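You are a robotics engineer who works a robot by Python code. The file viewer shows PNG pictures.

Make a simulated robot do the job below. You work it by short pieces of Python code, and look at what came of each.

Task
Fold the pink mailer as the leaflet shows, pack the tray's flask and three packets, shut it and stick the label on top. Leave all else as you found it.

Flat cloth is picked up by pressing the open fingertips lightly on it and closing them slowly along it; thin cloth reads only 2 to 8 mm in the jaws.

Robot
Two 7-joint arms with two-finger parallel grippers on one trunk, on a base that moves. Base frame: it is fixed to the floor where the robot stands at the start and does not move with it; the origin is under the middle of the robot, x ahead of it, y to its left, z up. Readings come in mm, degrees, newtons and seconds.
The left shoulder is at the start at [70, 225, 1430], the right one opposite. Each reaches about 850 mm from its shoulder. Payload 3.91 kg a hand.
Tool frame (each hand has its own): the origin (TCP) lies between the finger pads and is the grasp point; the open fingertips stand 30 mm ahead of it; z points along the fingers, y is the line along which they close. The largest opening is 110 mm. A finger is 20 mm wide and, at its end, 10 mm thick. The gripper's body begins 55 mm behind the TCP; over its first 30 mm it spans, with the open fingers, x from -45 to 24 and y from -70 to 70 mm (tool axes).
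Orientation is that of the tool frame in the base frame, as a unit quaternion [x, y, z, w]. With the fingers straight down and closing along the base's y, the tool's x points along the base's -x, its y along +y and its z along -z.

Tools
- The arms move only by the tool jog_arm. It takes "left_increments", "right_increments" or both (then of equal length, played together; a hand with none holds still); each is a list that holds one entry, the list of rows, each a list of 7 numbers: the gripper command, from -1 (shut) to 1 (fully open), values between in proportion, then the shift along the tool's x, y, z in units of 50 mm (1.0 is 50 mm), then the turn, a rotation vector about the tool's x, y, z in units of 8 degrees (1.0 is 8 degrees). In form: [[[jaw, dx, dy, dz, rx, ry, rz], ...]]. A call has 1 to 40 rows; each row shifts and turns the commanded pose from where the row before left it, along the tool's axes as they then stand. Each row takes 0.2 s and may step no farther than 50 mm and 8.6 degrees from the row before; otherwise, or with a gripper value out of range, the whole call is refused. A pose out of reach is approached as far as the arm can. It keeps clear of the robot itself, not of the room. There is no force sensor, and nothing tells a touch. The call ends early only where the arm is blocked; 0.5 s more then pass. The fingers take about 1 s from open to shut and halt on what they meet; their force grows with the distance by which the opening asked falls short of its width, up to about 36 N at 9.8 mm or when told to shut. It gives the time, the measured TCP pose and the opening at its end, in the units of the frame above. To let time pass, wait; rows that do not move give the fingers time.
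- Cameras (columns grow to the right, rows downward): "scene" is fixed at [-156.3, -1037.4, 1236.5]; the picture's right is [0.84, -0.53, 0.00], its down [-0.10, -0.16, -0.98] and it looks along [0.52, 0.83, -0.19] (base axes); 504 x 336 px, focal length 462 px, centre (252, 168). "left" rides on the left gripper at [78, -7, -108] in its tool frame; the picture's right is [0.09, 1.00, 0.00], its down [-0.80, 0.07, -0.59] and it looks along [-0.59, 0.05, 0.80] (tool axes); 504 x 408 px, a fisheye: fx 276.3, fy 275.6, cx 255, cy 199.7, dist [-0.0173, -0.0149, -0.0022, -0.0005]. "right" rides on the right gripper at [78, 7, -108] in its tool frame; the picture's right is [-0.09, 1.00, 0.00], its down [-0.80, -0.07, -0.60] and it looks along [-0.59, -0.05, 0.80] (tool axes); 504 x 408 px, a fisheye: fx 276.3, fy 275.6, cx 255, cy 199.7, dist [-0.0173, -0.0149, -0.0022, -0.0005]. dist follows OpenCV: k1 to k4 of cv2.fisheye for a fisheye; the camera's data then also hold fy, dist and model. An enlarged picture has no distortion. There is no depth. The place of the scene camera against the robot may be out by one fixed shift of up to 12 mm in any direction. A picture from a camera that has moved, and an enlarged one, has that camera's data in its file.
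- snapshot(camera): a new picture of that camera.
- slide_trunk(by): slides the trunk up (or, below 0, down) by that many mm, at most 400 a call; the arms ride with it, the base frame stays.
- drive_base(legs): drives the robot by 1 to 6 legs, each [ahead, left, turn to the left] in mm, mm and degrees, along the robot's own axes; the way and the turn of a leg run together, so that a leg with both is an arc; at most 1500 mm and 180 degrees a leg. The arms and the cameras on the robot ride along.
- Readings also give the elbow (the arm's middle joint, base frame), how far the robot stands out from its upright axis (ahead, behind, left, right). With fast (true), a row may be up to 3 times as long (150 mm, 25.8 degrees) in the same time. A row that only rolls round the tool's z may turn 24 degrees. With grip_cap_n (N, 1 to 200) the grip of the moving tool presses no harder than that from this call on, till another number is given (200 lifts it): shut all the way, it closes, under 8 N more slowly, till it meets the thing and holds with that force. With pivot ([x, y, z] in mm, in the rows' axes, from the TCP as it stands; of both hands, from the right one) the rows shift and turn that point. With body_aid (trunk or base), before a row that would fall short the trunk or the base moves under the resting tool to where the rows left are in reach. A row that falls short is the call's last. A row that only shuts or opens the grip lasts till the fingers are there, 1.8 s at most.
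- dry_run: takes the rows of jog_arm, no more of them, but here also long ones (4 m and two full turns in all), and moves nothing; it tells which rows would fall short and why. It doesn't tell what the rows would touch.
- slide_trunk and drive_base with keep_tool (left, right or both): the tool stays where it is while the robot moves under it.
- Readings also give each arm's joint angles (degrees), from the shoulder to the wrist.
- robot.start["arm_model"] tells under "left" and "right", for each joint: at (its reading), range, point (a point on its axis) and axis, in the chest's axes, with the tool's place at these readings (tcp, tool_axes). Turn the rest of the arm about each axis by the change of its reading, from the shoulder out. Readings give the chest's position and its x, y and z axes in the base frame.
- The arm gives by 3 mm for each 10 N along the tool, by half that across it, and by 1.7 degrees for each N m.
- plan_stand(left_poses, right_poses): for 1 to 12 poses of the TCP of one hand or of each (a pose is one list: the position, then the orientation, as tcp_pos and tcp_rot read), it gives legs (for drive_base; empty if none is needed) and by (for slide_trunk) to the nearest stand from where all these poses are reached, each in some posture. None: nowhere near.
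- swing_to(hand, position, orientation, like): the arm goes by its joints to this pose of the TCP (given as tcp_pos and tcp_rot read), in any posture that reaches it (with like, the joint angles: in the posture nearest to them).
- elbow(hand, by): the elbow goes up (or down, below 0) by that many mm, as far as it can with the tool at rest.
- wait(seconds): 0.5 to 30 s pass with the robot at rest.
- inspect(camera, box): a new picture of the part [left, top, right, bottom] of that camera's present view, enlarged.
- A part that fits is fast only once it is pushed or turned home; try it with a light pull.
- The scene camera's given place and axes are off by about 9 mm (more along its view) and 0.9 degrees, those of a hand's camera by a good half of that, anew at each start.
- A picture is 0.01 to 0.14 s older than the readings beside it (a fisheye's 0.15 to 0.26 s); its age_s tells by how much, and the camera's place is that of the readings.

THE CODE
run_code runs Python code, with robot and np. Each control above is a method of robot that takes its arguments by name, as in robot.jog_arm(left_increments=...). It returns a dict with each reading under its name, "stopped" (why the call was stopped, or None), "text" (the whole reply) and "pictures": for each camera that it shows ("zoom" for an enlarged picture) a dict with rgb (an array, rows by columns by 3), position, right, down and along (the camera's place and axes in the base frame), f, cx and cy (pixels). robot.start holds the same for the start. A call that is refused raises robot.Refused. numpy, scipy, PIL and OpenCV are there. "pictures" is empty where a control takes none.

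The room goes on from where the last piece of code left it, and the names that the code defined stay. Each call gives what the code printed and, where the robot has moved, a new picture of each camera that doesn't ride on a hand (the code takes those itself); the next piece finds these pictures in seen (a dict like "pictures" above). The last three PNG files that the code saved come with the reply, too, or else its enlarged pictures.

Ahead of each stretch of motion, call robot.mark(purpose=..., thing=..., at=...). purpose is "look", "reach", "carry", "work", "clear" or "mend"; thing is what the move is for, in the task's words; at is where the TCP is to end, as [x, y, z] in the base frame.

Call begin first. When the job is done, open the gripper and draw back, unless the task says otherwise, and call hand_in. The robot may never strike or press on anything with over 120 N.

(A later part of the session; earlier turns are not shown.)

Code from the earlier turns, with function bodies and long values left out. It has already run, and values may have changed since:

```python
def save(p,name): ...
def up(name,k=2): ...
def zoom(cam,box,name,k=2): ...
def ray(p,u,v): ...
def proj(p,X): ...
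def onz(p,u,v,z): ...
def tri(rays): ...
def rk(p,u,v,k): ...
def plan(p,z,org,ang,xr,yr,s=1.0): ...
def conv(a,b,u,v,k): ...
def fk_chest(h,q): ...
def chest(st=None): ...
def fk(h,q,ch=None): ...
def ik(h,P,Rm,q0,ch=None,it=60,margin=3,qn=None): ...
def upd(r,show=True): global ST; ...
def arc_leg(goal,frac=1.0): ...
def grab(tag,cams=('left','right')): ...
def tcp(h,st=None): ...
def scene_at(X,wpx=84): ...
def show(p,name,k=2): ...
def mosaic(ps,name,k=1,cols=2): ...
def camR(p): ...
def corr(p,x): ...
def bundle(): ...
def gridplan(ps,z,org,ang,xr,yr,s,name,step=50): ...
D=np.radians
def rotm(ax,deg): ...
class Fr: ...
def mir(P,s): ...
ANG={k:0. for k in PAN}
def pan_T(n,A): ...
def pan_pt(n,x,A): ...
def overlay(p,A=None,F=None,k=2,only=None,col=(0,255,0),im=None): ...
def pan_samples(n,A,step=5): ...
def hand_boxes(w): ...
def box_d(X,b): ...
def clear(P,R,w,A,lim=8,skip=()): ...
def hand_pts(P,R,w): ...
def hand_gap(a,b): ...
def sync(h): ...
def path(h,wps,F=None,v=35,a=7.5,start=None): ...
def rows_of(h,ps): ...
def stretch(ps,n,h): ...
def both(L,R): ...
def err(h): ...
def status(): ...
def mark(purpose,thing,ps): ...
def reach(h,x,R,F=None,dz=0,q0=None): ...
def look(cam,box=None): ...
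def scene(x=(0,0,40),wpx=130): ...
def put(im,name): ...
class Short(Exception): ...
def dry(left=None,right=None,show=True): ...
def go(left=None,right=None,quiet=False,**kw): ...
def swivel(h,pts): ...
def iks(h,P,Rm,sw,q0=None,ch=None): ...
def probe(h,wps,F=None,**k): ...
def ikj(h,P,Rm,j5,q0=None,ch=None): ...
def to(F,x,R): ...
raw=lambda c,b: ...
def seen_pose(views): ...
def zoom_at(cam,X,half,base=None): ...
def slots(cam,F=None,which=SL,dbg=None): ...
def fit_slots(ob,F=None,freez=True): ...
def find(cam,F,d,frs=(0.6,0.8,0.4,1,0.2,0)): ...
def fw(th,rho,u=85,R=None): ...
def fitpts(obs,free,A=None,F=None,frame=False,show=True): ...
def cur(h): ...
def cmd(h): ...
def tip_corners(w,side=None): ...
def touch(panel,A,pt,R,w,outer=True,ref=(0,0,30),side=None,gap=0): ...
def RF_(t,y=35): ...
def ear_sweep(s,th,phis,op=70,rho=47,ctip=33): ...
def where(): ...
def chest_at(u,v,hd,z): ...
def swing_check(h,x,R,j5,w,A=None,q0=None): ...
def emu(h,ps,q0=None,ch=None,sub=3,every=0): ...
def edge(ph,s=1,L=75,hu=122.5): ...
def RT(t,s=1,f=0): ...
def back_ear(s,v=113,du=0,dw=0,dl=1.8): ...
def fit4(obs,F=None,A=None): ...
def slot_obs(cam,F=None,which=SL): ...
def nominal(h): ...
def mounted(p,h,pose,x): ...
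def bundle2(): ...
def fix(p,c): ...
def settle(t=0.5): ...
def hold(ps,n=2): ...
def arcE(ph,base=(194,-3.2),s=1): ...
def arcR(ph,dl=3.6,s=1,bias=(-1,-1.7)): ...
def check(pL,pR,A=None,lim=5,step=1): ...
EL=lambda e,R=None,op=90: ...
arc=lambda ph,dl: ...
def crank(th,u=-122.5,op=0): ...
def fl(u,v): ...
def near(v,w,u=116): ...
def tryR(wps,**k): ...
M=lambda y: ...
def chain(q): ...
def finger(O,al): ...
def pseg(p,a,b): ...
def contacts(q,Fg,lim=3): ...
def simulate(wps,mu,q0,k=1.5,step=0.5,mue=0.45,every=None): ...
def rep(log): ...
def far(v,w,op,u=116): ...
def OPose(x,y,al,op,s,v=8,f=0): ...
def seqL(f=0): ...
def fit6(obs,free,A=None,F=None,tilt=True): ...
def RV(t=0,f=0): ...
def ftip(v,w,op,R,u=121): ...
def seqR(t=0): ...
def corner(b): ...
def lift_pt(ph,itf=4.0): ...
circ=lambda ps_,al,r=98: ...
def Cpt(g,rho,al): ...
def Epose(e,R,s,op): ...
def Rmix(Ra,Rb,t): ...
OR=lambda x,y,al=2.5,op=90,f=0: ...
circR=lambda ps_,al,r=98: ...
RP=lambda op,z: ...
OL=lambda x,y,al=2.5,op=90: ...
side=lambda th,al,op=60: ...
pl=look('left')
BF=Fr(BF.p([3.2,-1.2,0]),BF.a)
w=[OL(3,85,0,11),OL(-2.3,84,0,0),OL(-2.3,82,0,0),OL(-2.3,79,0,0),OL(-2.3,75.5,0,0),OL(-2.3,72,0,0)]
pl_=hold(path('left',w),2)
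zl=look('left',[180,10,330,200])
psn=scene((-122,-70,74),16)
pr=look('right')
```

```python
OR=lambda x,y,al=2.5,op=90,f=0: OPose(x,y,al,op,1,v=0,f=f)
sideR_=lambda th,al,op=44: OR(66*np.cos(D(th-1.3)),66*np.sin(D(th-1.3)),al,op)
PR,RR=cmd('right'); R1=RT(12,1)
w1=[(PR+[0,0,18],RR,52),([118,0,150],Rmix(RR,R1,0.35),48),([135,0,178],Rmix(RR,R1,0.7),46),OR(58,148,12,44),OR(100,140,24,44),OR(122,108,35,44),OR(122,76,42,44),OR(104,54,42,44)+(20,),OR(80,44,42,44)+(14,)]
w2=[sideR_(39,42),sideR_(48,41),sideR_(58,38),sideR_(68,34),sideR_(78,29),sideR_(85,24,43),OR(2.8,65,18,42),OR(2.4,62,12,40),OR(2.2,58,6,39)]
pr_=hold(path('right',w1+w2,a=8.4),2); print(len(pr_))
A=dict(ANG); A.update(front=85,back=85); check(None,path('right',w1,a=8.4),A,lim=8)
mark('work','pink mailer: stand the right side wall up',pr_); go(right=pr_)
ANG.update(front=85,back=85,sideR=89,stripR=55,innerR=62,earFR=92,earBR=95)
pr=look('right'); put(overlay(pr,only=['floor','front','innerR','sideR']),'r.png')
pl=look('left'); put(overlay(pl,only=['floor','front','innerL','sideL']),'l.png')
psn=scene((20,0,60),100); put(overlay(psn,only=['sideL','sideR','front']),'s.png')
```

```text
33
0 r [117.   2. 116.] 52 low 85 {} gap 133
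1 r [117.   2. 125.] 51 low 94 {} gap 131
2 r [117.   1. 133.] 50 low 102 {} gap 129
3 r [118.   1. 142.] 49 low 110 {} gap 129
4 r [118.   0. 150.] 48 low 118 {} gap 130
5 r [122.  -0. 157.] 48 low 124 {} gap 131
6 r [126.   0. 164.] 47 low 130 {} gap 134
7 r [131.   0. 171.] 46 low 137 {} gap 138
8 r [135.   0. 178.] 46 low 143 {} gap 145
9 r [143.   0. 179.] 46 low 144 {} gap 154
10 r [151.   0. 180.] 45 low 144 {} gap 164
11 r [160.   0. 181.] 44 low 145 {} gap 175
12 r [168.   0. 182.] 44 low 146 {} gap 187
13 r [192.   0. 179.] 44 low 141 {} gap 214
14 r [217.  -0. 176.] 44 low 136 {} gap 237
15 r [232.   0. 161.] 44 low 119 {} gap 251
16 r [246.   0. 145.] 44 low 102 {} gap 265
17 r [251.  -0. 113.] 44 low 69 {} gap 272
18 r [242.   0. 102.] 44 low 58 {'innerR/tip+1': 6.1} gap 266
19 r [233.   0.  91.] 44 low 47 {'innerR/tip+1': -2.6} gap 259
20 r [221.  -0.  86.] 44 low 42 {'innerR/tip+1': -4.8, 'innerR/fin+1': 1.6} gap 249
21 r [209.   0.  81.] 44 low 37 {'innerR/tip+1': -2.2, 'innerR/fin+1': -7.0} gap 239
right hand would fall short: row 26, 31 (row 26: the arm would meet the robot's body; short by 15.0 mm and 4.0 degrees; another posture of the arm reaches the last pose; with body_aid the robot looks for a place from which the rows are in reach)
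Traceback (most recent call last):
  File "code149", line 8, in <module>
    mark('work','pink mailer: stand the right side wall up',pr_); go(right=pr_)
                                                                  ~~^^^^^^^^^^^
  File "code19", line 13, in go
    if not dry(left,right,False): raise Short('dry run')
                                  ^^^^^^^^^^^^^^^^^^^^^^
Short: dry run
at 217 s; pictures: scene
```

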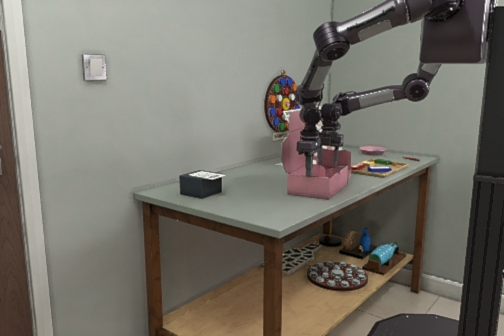

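```python
def seq_side(f):
    O=lambda x,y,al,op: OPose(x,y,al,op,1,v=0,f=f)
    sd=lambda th,al,op=44: O(66*np.cos(D(th-1.3)),66*np.sin(D(th-1.3)),al,op)
    R1=RT(12,1,f)
    w1=[(PR+[0,0,18],RR,52),([118,0,150],Rmix(RR,R1,0.35),48),([135,0,178],Rmix(RR,R1,0.7),46),O(58,148,12,44),O(100,140,24,44),O(122,108,35,44),O(122,76,42,44),O(104,54,42,44)+(20,),O(80,44,42,44)+(14,)]
    w2=[sd(39,42),sd(48,41),sd(58,38),sd(68,34),sd(78,29),sd(85,24,43),O(2.8,65,18,42),O(2.4,62,12,40),O(2.2,58,6,39)]
    w3=[O(2.6,38,0,32),O(-0.2,20,-2,3.5),O(8,86,0,22)]
    return w1,w2,w3
for f in (0,6,12,18):
    w1,w2,w3=seq_side(f); ps=path('right',w1+w2,a=8.4)+[ (lambda q:(q[0],q[1],w[2]))(BF.pose(w[0],w[1])) for w in w3]
    print(f,len(ps)); dry(right=ps)
w1,w2,w3=seq_side(0); emu('right',path('right',w1+w2,a=8.4),every=3);
```

```text
0 34
right hand would fall short: row 26, 30, 31, 32, 33, 34 (row 26: the arm would meet the robot's body; short by 15.0 mm and 4.0 degrees; another posture of the arm reaches the last pose; with body_aid the robot looks for a place from which the rows are in reach)
6 34
every row is in reach
12 34
every row is in reach
18 34
every row is in reach
0 [117.   2. 116.] [ 24.   7. -22.  60. -56. -72. -23.] 0.1
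3 [118.   1. 142.] [ 21.   0.  -7.  65. -57. -83.  -9.] 0.0
6 [126.   0. 164.] [ 18.  -6.   4.  70. -52. -91.   1.] 0.2
9 [143.   0. 179.] [ 16.  -9.  12.  75. -45. -95.  11.] 0.0
12 [168.   0. 182.] [ 15. -11.  17.  78. -38. -95.  19.] 0.0
15 [232.   0. 161.] [ 27. -11.  47.  63. -41. -99.   0.] 0.0
18 [242.   0. 102.] [ 34.   1.  54.  33. -35. -88. -12.] 0.1
21 [209.   0.  81.] [ 33.   0.  51.  30. -32. -83. -13.] 0.0
24 [162.   0.  92.] [ 27.  -9.  45.  46. -35. -85.  -5.] 0.0
27 [125.  -0. 102.] [ 18. -13.  22.  61. -28. -81.   5.] 0.0
30 [111.   0.  90.] [ 15.  -5.  -6.  63. -14. -77.  16.] 0.0
at 217 s; pictures: scene
```

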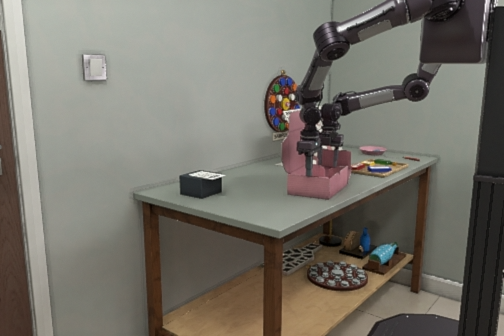

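```python
w1,w2,w3=seq_side(10)
pr_=hold(path('right',w1+w2,a=8.4),2); print(len(pr_))
mark('work','pink mailer: stand the right side wall up',pr_); go(right=pr_)
ANG.update(front=85,back=85,sideR=89,stripR=55,innerR=62,earFR=92,earBR=95)
pr=look('right'); put(overlay(pr,only=['floor','front','innerR','sideR']),'r.png')
pl=look('left'); put(overlay(pl,only=['floor','front','innerL','sideL']),'l.png')
psn=scene((20,0,60),100); put(overlay(psn,only=['sideL','sideR','front']),'s.png')
```

```text
33
left tcp [-121.8   -0.6  108.6] err [ 0.9 -0.6  6.6] [-0.4  0.3  0.2] w 0.2 q [67.3, 18.4, -111.9, 65.3, -55.2, -8.1, 144.4]
right tcp [111.   -9.2  87.9] err [ 0.1 -4.  -1.6] [-0.4 -0.4  0. ] w 39.8 q [7.0, 1.4, -12.2, 72.9, -19.7, -67.9, 26.2]
clock 223.8 chest z 1437.8 base [1200.3, -131.4, 116.6]
at 224 s; pictures: scene, r.png, l.png, s.png
```

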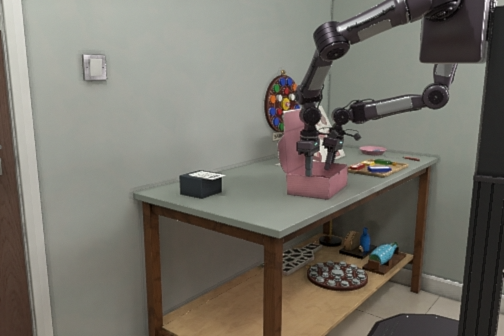

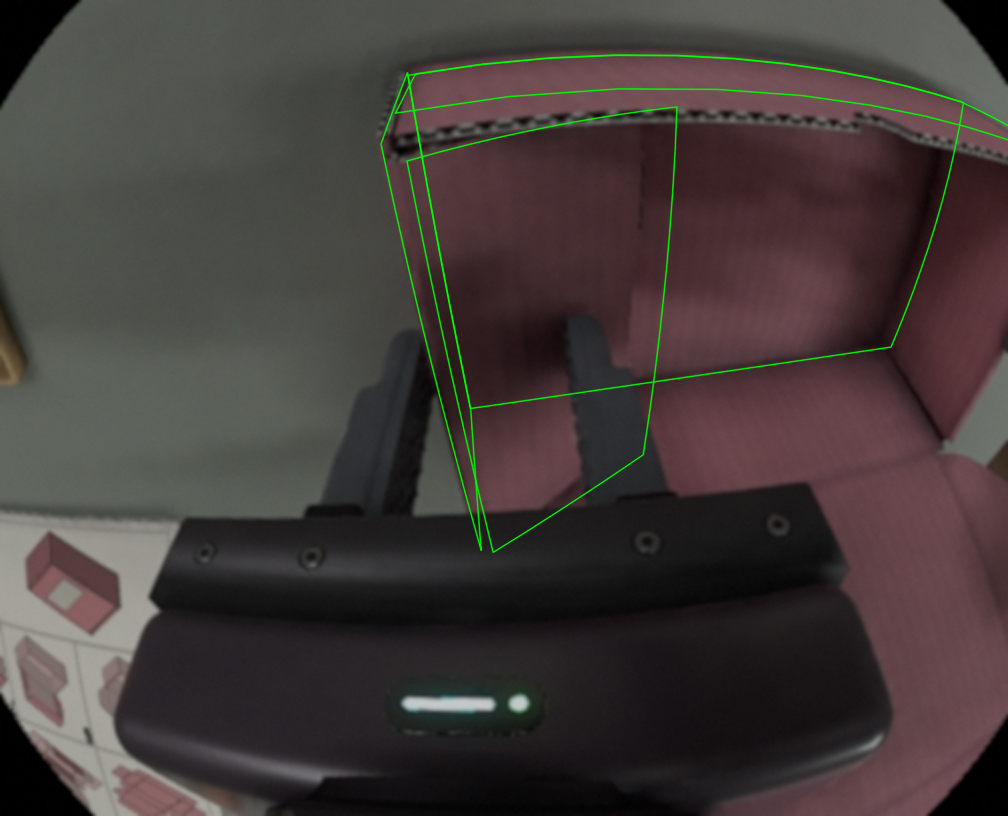

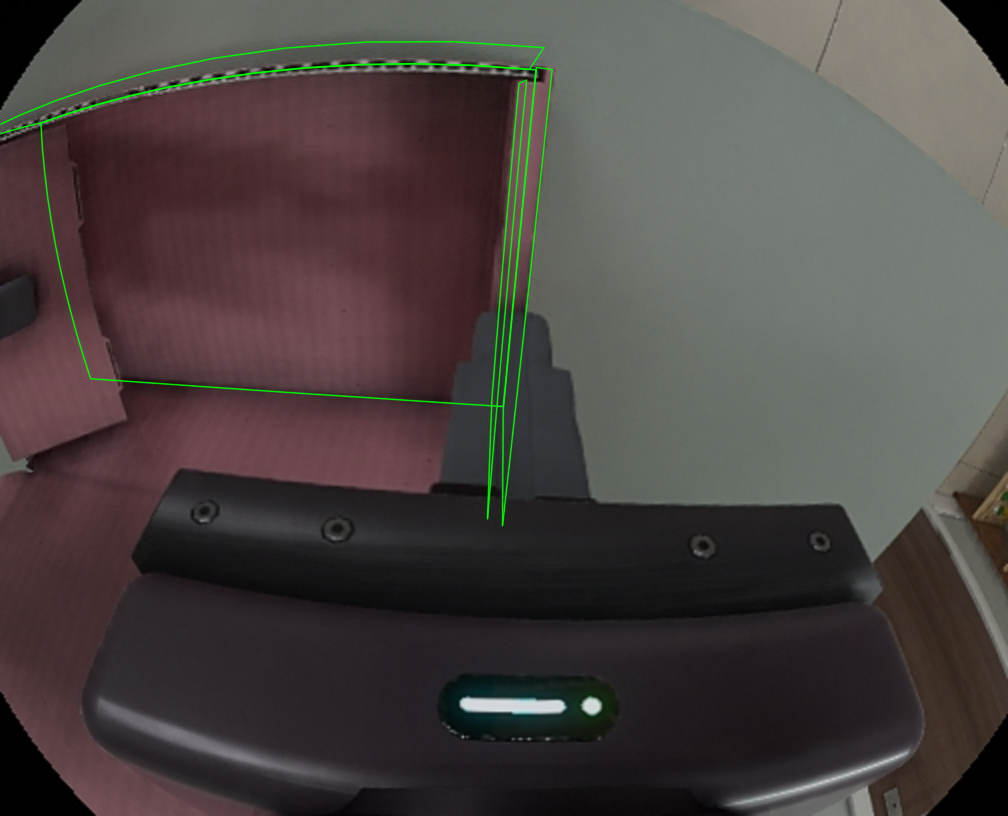

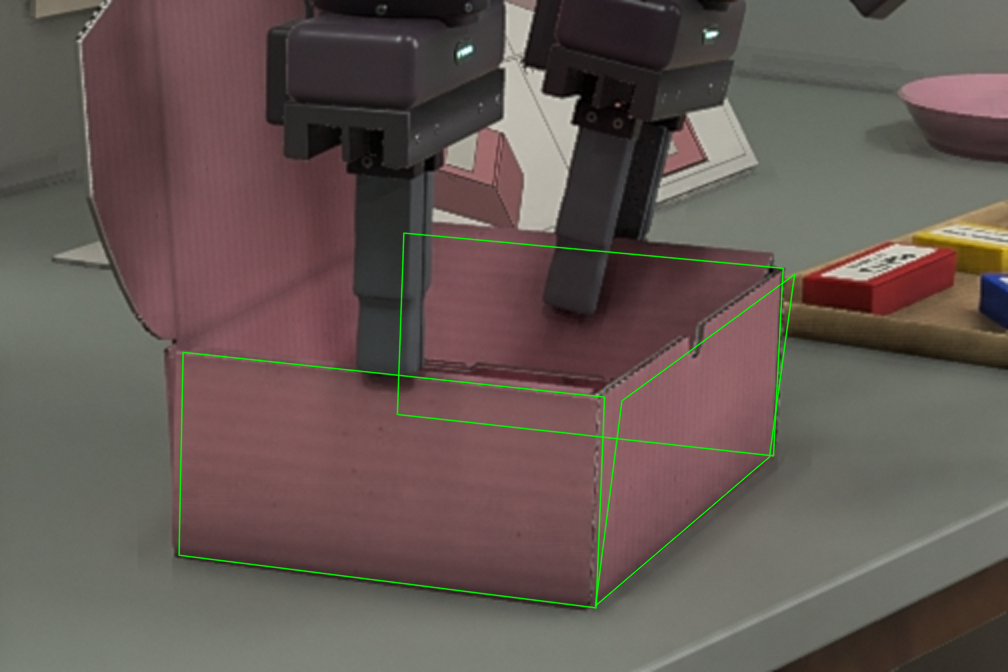

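```python
ORf=lambda x,y,al,op,f=10: OPose(x,y,al,op,1,v=5,f=f)
w=[ORf(2.4,49,3,37),ORf(2.6,38,0,32),ORf(2.8,30,-1,25),ORf(2.8,25,-1.5,19),ORf(2.6,24,-2,14),ORf(2.0,24,-2,9),ORf(-0.2,24,-2,3.5),ORf(-0.2,24,-2,3.5),ORf(-0.2,24,-2,3.5),ORf(-0.2,22,-2,3.5),ORf(-0.2,20,-2,3.5)]
pr_=hold(path('right',w),2); mark('work','pink mailer: press the right inner wall home',pr_); r=go(right=pr_)
ANG.update(front=90,sideR=90,stripR=90,innerR=90,earFR=90,earBR=90)
zr=look('right',[190,20,320,170]); put(overlay(zr,only=['innerR','sideR']),'r2.png')
psn=scene((122,-70,74),16); put(overlay(psn,only=['sideR','stripR']),'s.png')
zl=look('left',[0,50,90,230]); put(overlay(zl,only=['innerR']),'l.png')
```

```text
left tcp [-121.7   -0.3  108.6] err [ 1.  -0.3  6.6] [-0.2  0.1  0.2] w 0.2 q [67.3, 18.3, -111.9, 65.1, -55.1, -8.0, 144.4]
right tcp [123.3  -2.6  52.1] err [ 1.3 -2.3  2.6] [-0.1  0.8 -0.4] w 9.3 q [12.1, 4.7, -22.6, 63.0, -11.0, -62.7, 26.8]
clock 226.6 chest z 1438.7 base [1200.3, -131.5, 116.6]
at 227 s; pictures: scene, r2.png, s.png, l.png
```

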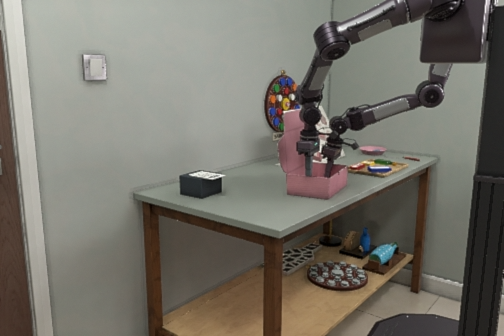

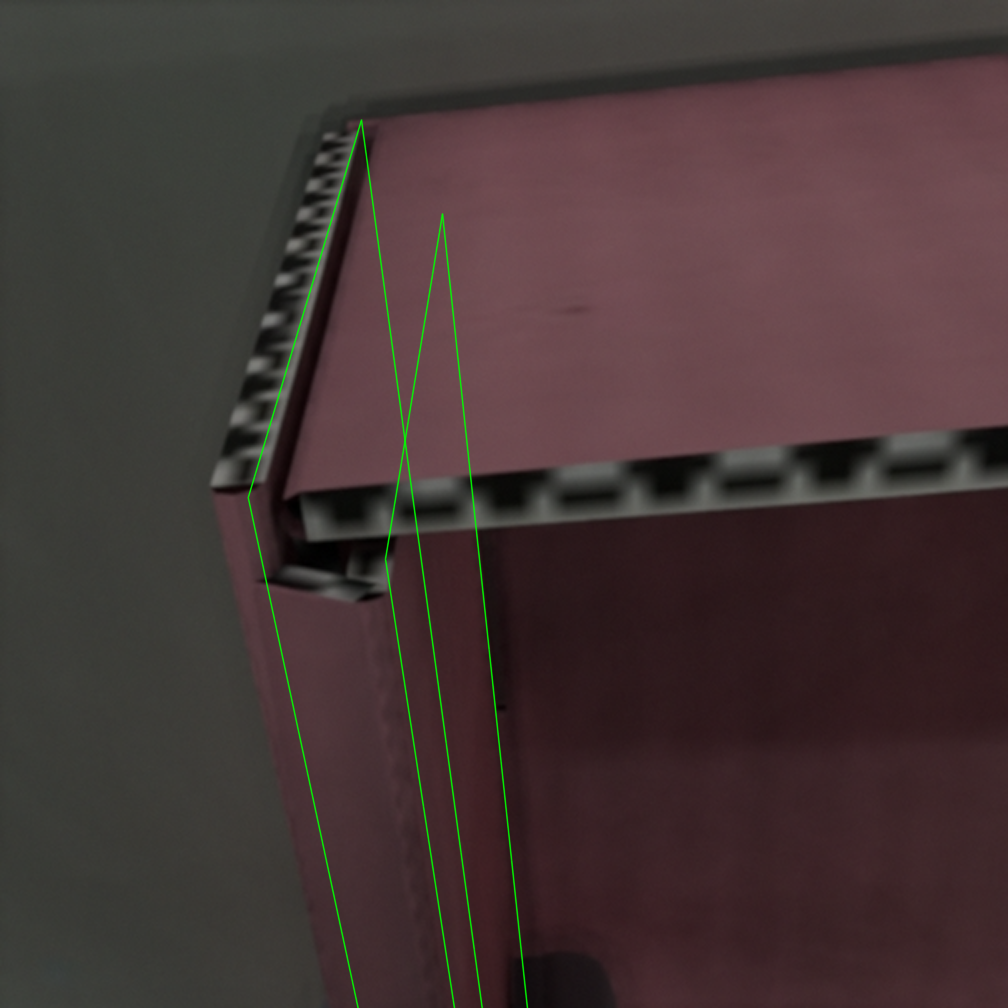

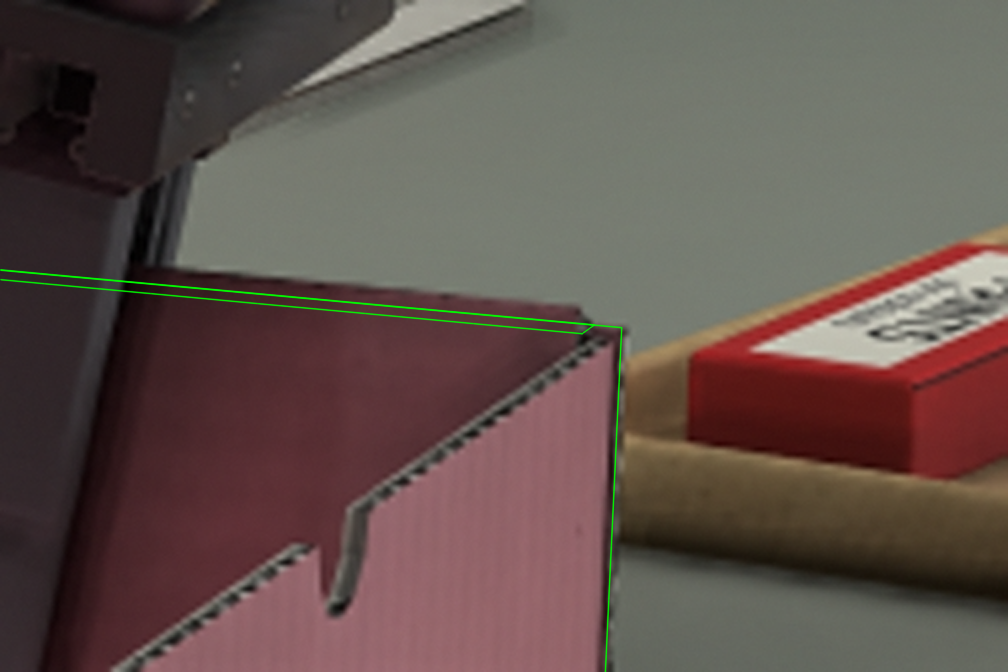

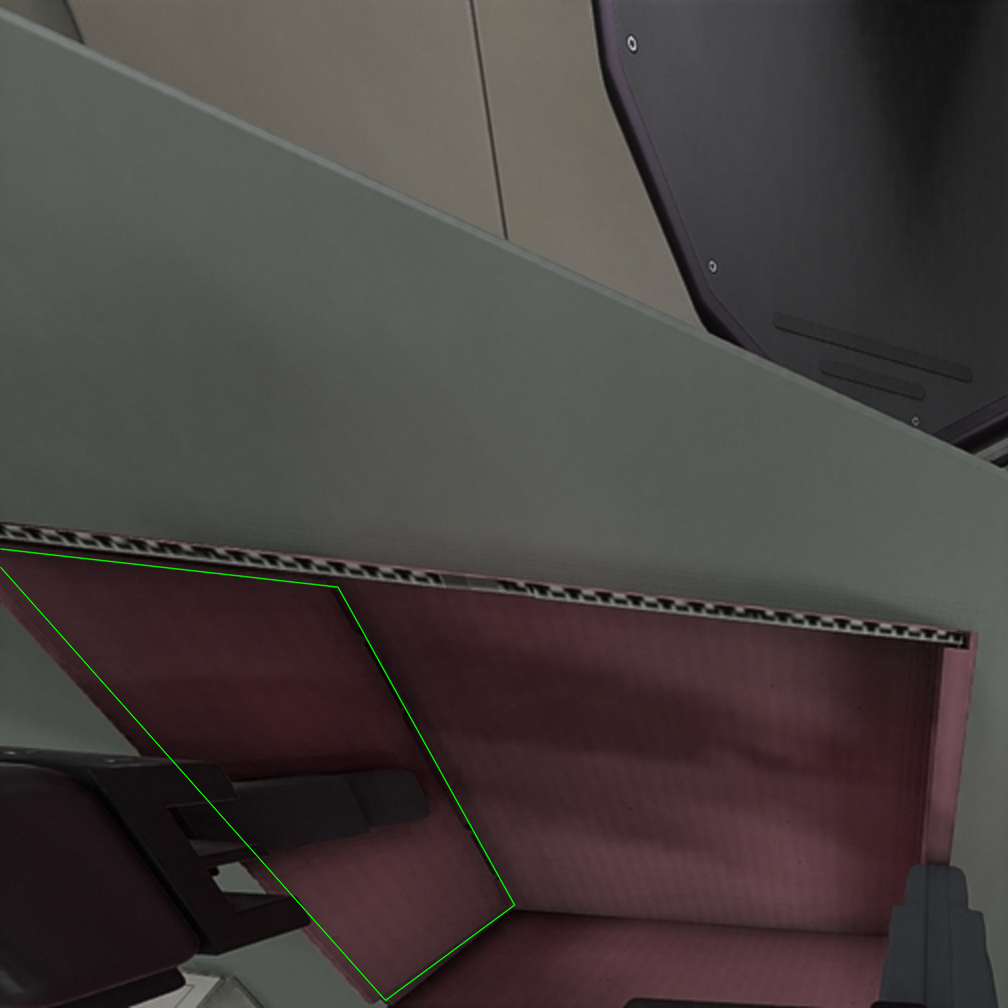

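```python
w=[ORf(1.4,19,-2,6.7),ORf(1.4,17,-2,6.7),ORf(1.4,14.5,-2,6.7),ORf(1.4,12,-2,6.7)]
pr_=hold(path('right',w),2); mark('work','pink mailer: press the right inner wall home',pr_); r=go(right=pr_)
psn=scene((122,-70,74),16); put(overlay(psn,only=['sideR','stripR']),'s.png')
zl=look('left',[10,55,70,200]); show(zl,'l.png')
zr=look('right',[190,20,320,170]); put(overlay(zr,only=['innerR','sideR']),'r2.png')
```

```text
left tcp [-121.7   -0.3  108.6] err [ 1.  -0.3  6.6] [-0.2  0.   0.2] w 0.2 q [67.2, 18.1, -111.9, 64.8, -55.1, -7.9, 144.2]
right tcp [123.6  -2.5  47.7] err [ 1.6 -2.3  6.2] [ 0.2  1.1 -0.2] w 9.4 q [12.7, 4.5, -22.6, 61.4, -10.8, -61.6, 26.7]
clock 227.9 chest z 1439.0 base [1200.3, -131.5, 116.6]
at 228 s; pictures: scene, s.png, l.png, r2.png
```

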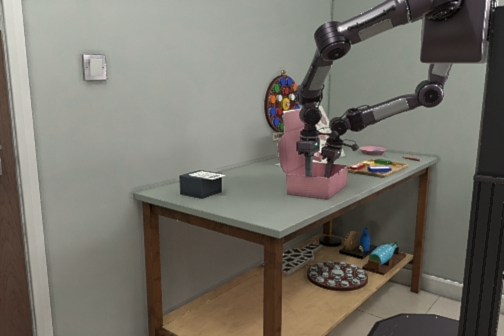

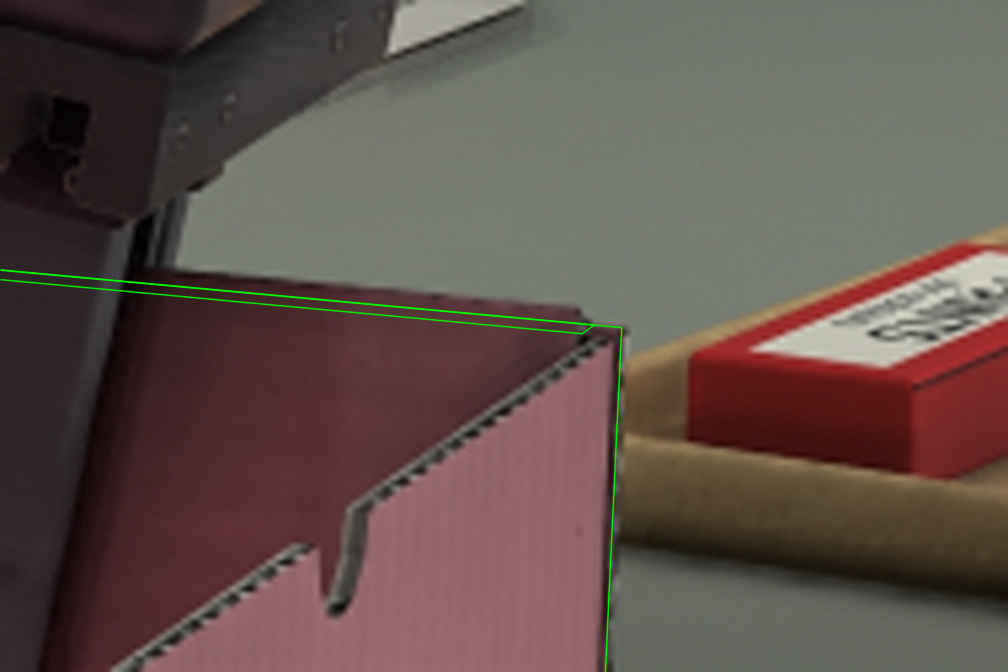

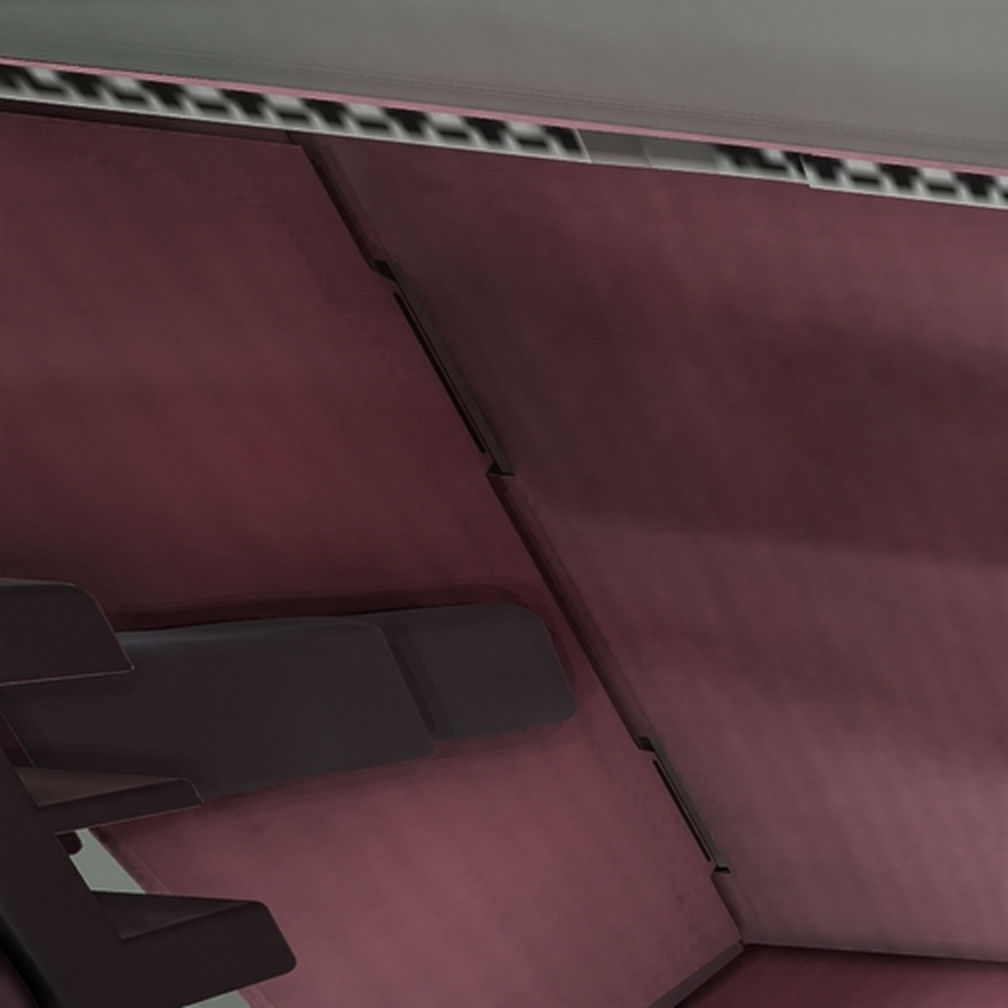

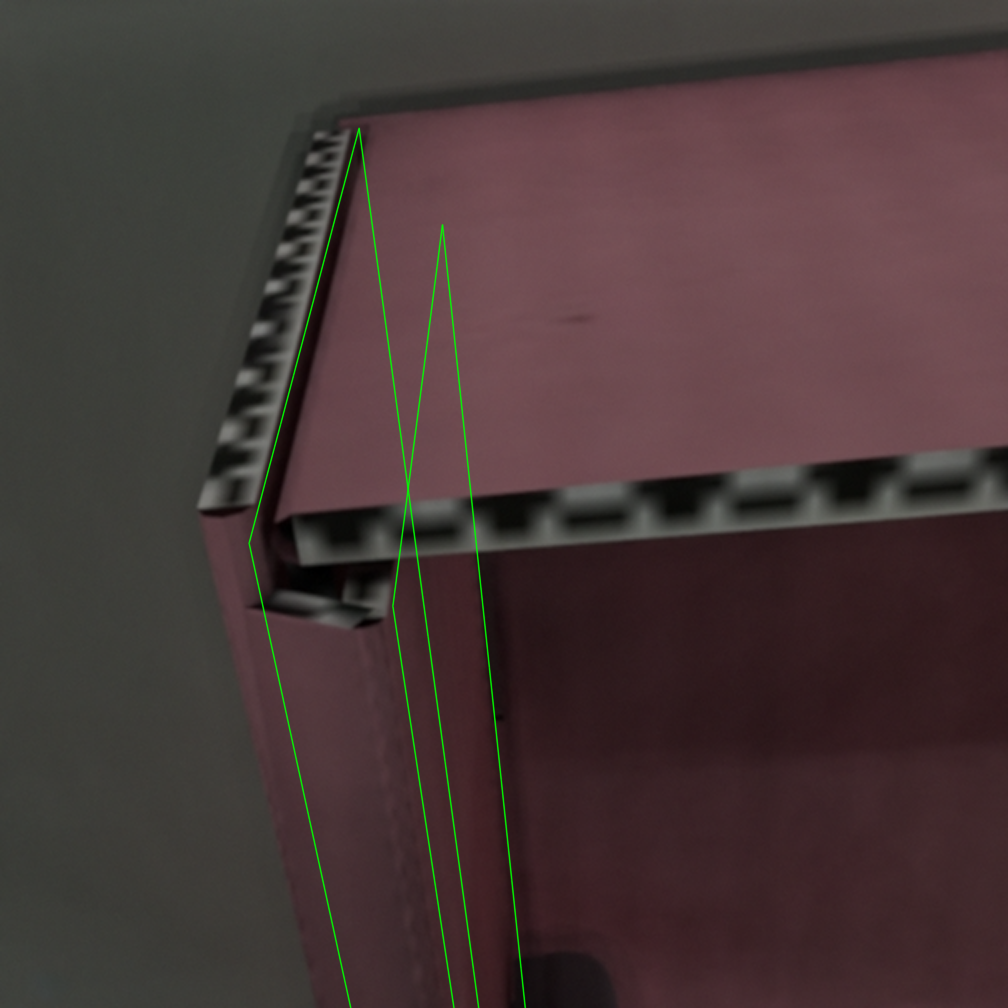

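```python
TP=lambda u,v,w_,f,op: ([u,v,w_],RT(-2,1,f),op)
PR,RR=cmd('right'); print(PR)
w=[TP(122.6,0,48,10,12),TP(122.6,2,49,16,12),TP(122.6,5,48,22,12),TP(122.6,7,47,27,8.9),TP(122.6,7,45,27,8.9),TP(122.6,7,42,27,8.9),TP(122.6,7,39,27,8.9),TP(122.6,7,36.5,27,8.9)]
pr_=hold(path('right',w),2); mark('work','pink mailer: press the right inner wall top down',pr_); r=go(right=pr_)
psn=scene((122,-60,74),20); put(overlay(psn,only=['sideR','stripR']),'s.png')
zl=look('left',[10,55,70,200]); show(zl,'l.png')
```

```text
[122.02096188  -0.20944533  41.40932173]
left tcp [-121.7   -0.2  108.5] err [ 1.  -0.2  6.5] [-0.2  0.   0.2] w 0.2 q [67.2, 18.2, -111.9, 64.8, -55.1, -8.0, 144.3]
right tcp [121.4   3.2  41.7] err [-1.2 -3.8  5.2] [-0.4  0.2  0.2] w 10.3 q [7.6, 10.5, -32.8, 66.3, 1.3, -44.3, 27.4]
clock 230.0 chest z 1439.0 base [1200.3, -131.5, 116.6]
at 230 s; pictures: scene, s.png, l.png
```

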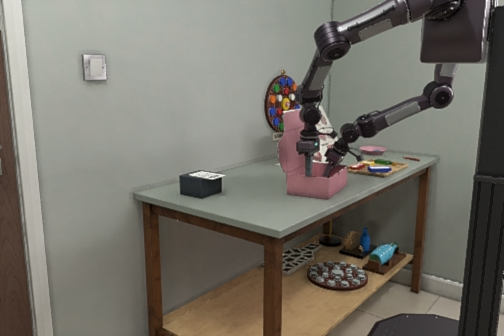

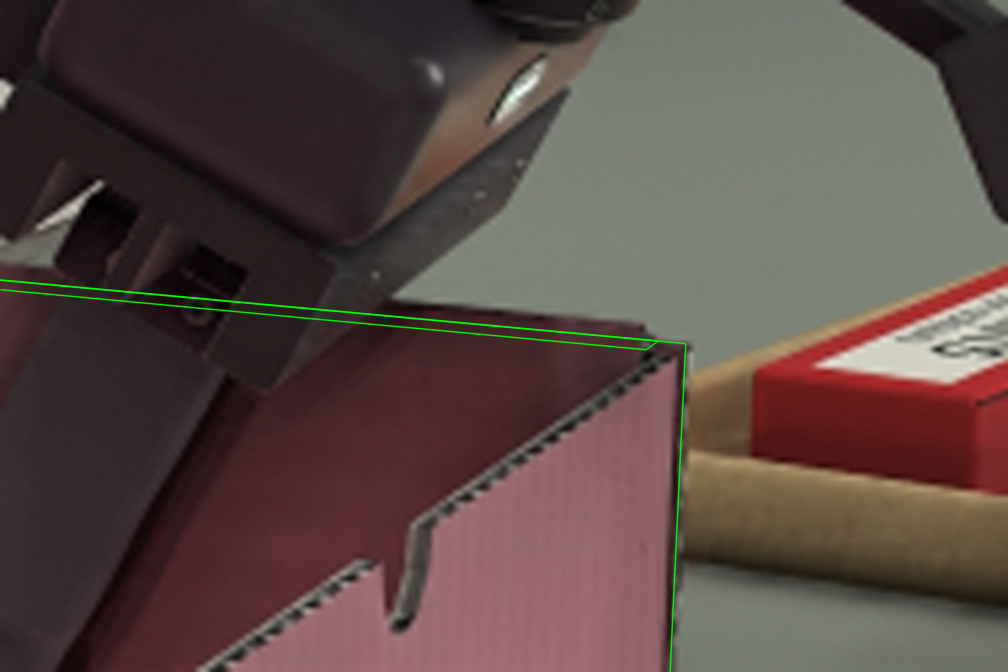

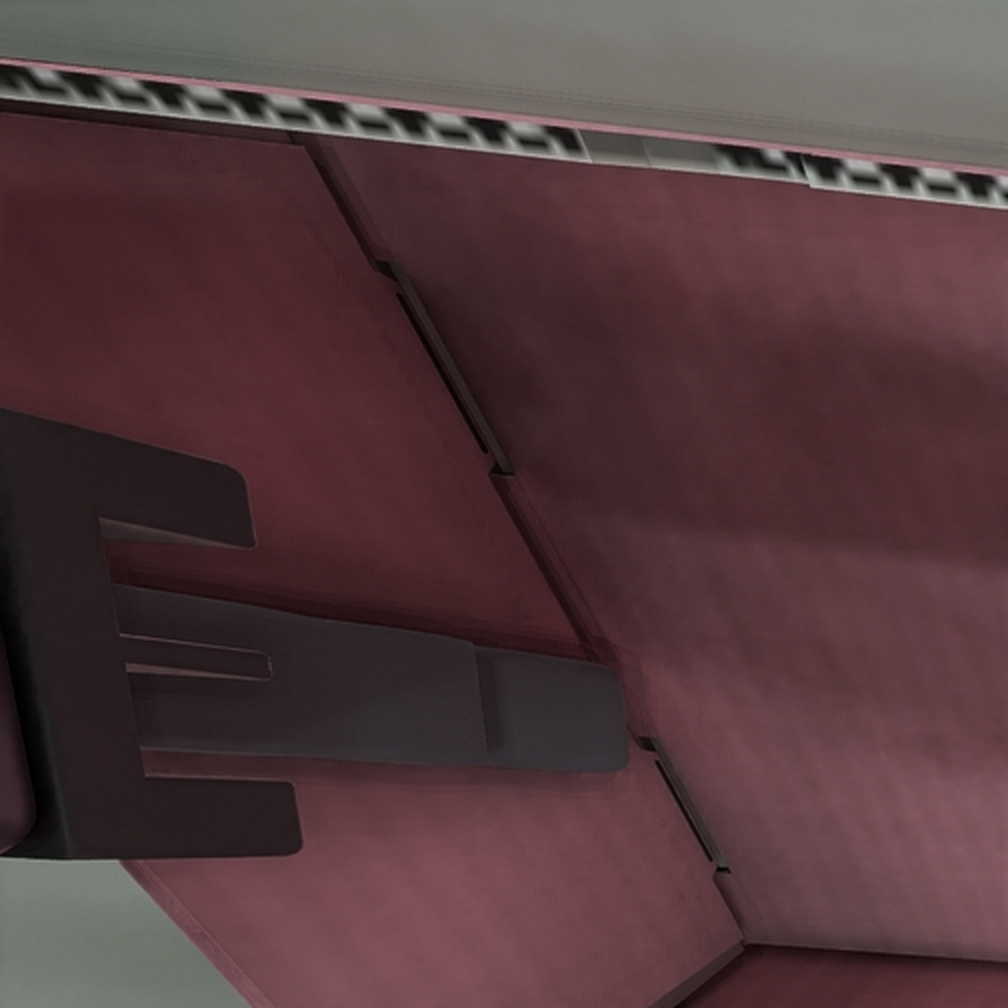

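```python
bl=look('left'); z1=zoom_at('left',BF.p([119.3,-42,1]),16,bl); z2=zoom_at('left',BF.p([119.3,42,1]),14,bl)
br=look('right'); z3=zoom_at('right',BF.p([-119.3,42,1]),30,br); z4=zoom_at('left',BF.p([119.3,76,76]),25,bl)
def bright(p,g=2.2): return np.clip(np.asarray(p['rgb']).astype(float)*g,0,255).astype(np.uint8)
mosaic([bright(z1),bright(z2),bright(z3),bright(z4,1.5)],'m.png'); put(overlay(br,only=['innerL','back','innerR','front']),'r.png')
```

```text
at 230 s; pictures: m.png, r.png
```

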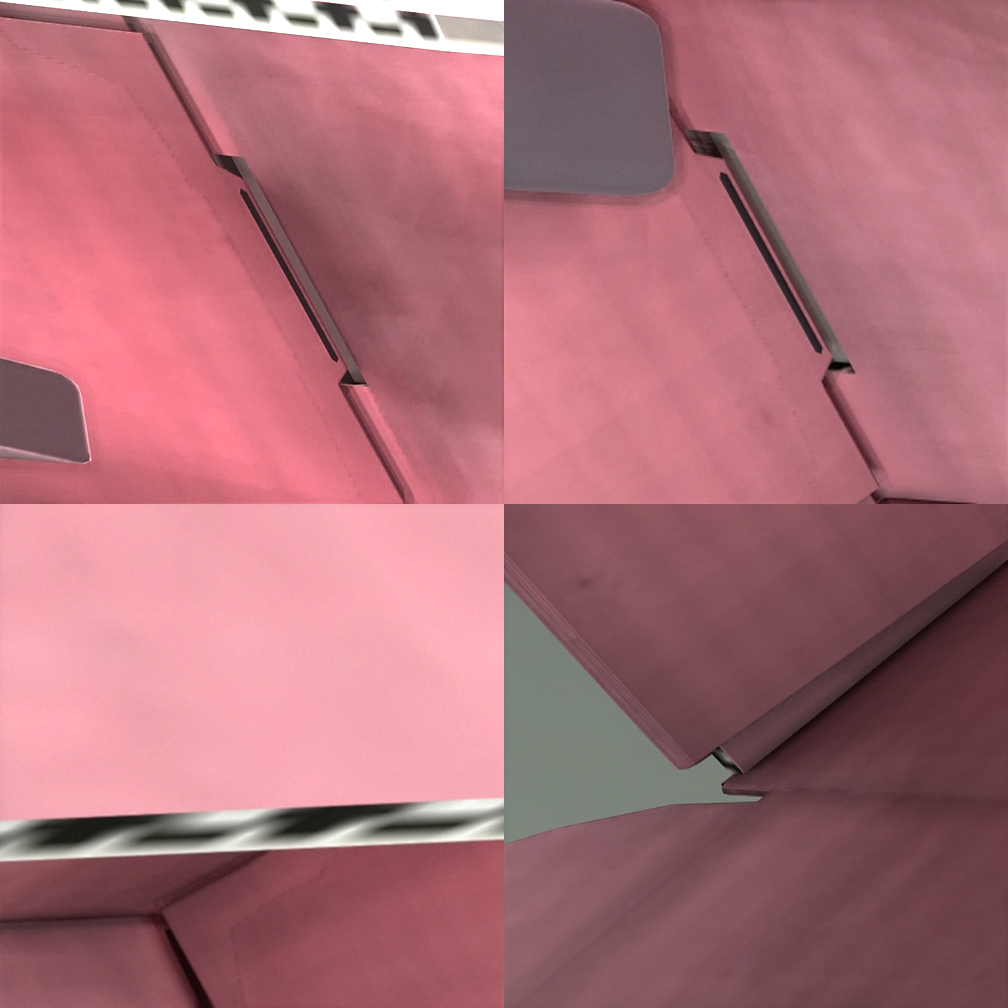

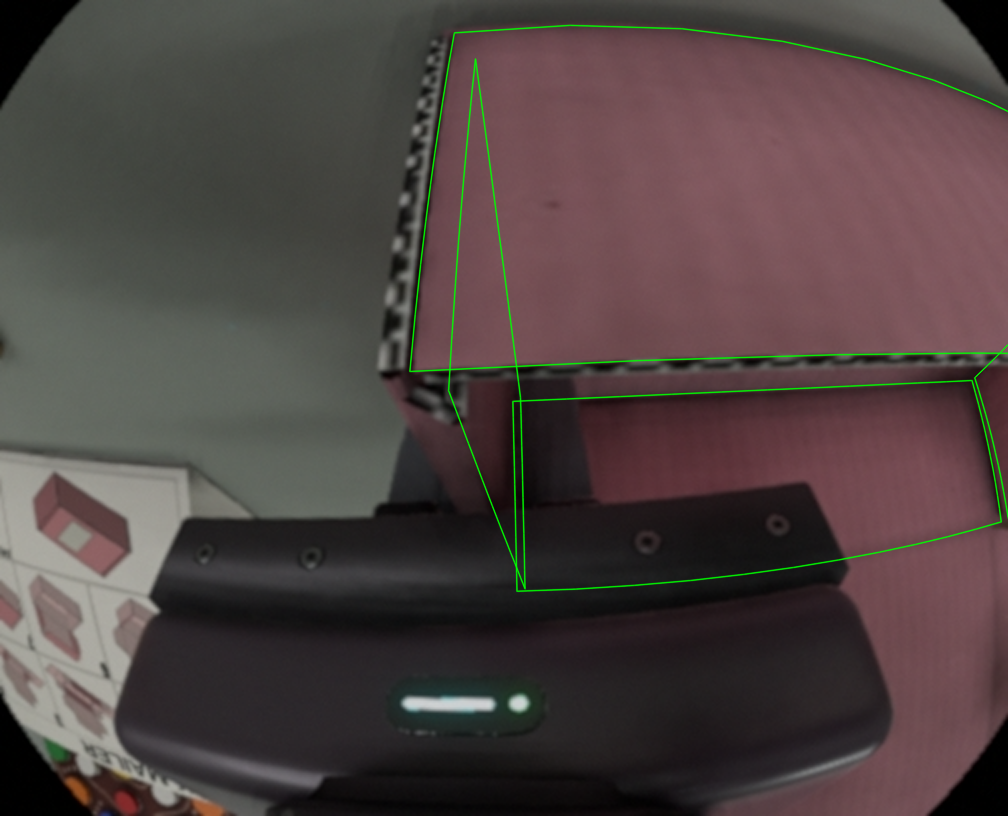

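```python
w=[TP(122.4,7,41,27,8.9),TP(122.2,7,43.7,27,14),TP(122.2,7,43.7,27,14),TP(122.2,7,43.7,27,14),TP(122.2,7,40,27,14),TP(122.2,7,37,27,14)]
pr_=hold(path('right',w),2); mark('work','pink mailer: press the right inner wall top down',pr_); r=go(right=pr_)
psn=scene((122,-60,74),20); put(overlay(psn,only=['sideR','stripR']),'s.png')
bl=look('left'); z1=zoom_at('left',BF.p([119.3,-42,1]),16,bl); z2=zoom_at('left',BF.p([119.3,42,1]),14,bl); mosaic([bright(z1),bright(z2)],'m.png')
```

```text
left tcp [-121.8   -0.2  108.5] err [ 0.9 -0.2  6.5] [-0.2  0.   0.2] w 0.2 q [67.3, 18.2, -111.9, 65.0, -55.1, -8.0, 144.3]
right tcp [121.4   2.7  38.9] err [-0.8 -4.3  1.9] [-1.   0.5  0.6] w 14.2 q [7.8, 10.1, -32.7, 65.9, 1.0, -44.5, 27.2]
clock 232.6 chest z 1440.1 base [1200.2, -131.5, 116.6]
at 233 s; pictures: scene, s.png, m.png
```

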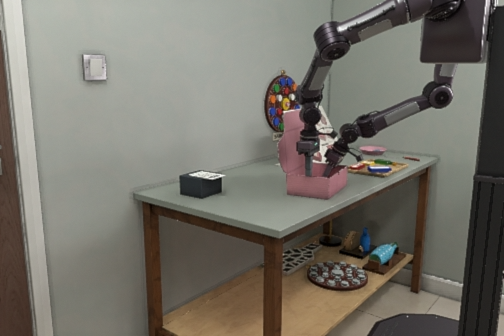

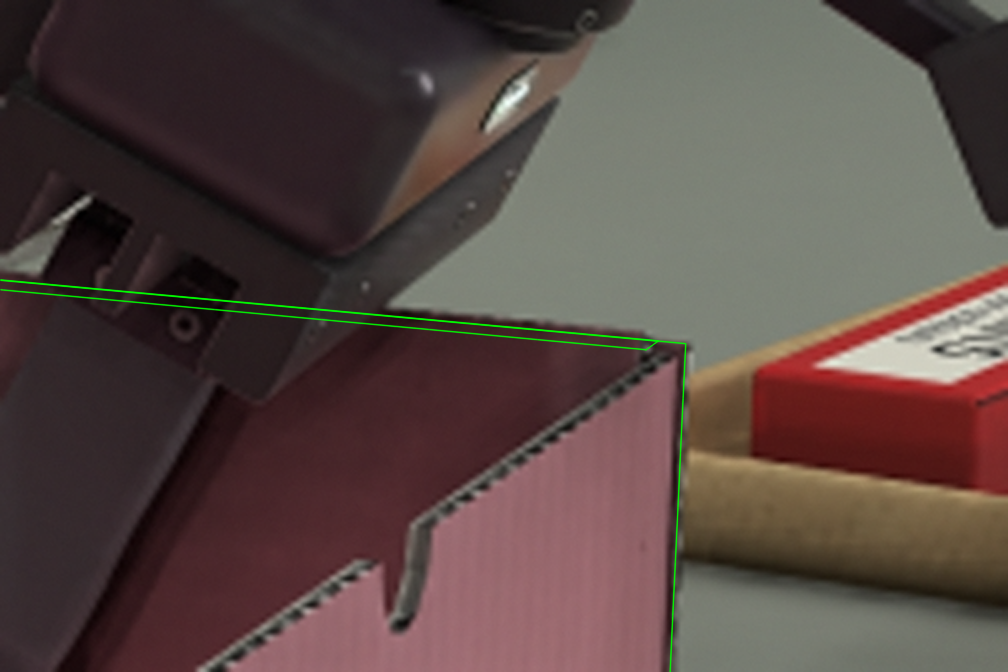

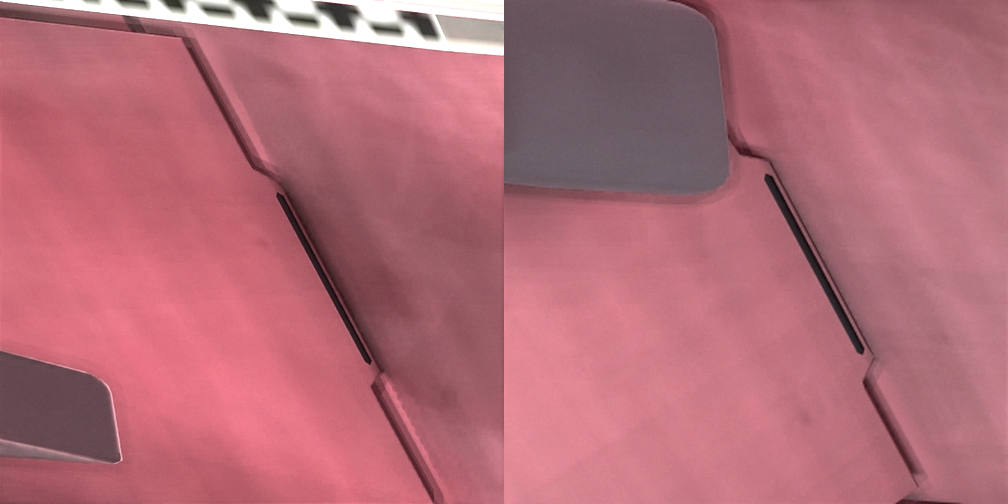

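```python
w=[TP(122.4,7,35.5,27,10.8),TP(122.6,7,34.5,27,7.5),TP(122.6,7,34,27,7.5)]
pr_=hold(path('right',w),3); mark('work','pink mailer: press the right inner wall home',pr_); r=go(right=pr_)
psn=scene((122,-60,74),20); put(overlay(psn,only=['sideR','stripR']),'s.png')
bl=look('left'); z1=zoom_at('left',BF.p([119.3,-42,1]),16,bl); z2=zoom_at('left',BF.p([119.3,42,1]),14,bl); mosaic([bright(z1),bright(z2)],'m.png')
```

```text
left tcp [-121.7   -0.2  108.5] err [ 1.  -0.2  6.5] [-0.2  0.   0.2] w 0.2 q [67.2, 18.2, -111.9, 64.8, -55.1, -7.9, 144.2]
right tcp [122.4   3.   39.8] err [-0.2 -4.   5.8] [-0.9  0.7 -0.3] w 10.4 q [7.7, 10.0, -32.1, 65.8, 0.7, -44.3, 27.6]
clock 233.8 chest z 1438.7 base [1200.3, -131.4, 116.6]
at 234 s; pictures: scene, s.png, m.png
```

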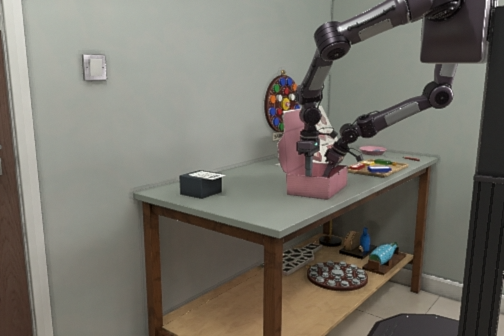

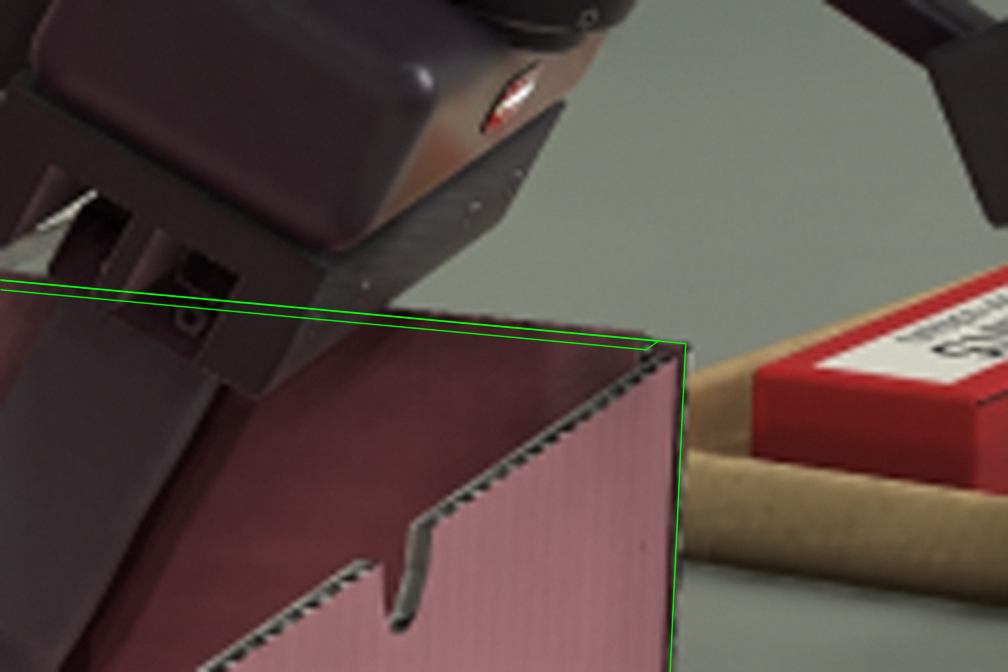

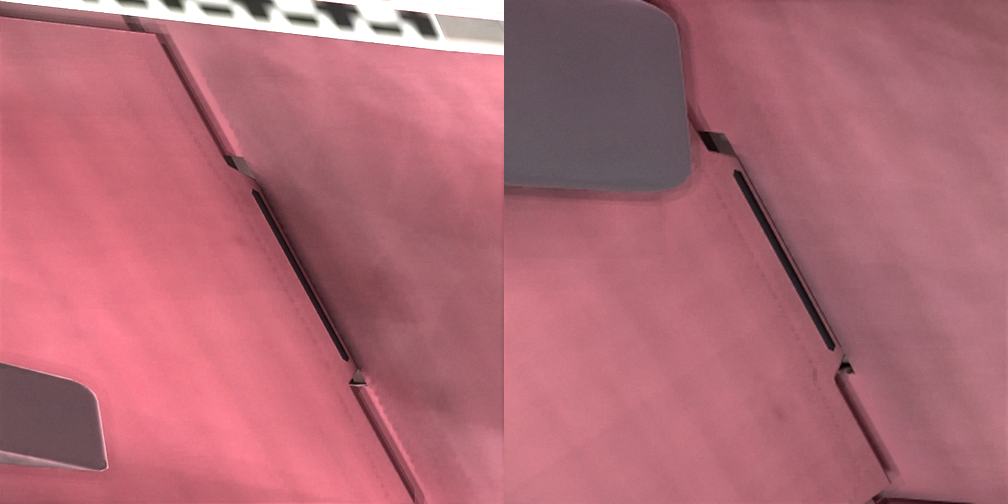

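```python
w=[TP(122.9,7,34.5,27,4),TP(122.9,7,34.5,27,4)]
pr_=hold(path('right',w),2); mark('work','pink mailer: press the right inner wall home',pr_); r=go(right=pr_)
psn=scene((122,-60,74),20); put(overlay(psn,only=['sideR','stripR']),'s.png')
bl=look('left'); z1=zoom_at('left',BF.p([119.3,-42,1]),16,bl); z2=zoom_at('left',BF.p([119.3,42,1]),14,bl); mosaic([bright(z1),bright(z2)],'m.png')
```

```text
left tcp [-121.7   -0.2  108.5] err [ 1.  -0.2  6.5] [-0.2  0.   0.2] w 0.2 q [67.2, 18.2, -111.9, 64.9, -55.1, -8.0, 144.3]
right tcp [122.9   3.1  39.8] err [-0.  -3.9  5.3] [-0.8  0.8 -0.3] w 9.2 q [7.6, 10.1, -32.0, 65.9, 0.6, -44.2, 27.6]
clock 235.0 chest z 1438.7 base [1200.2, -131.5, 116.6]
at 235 s; pictures: scene, s.png, m.png
```

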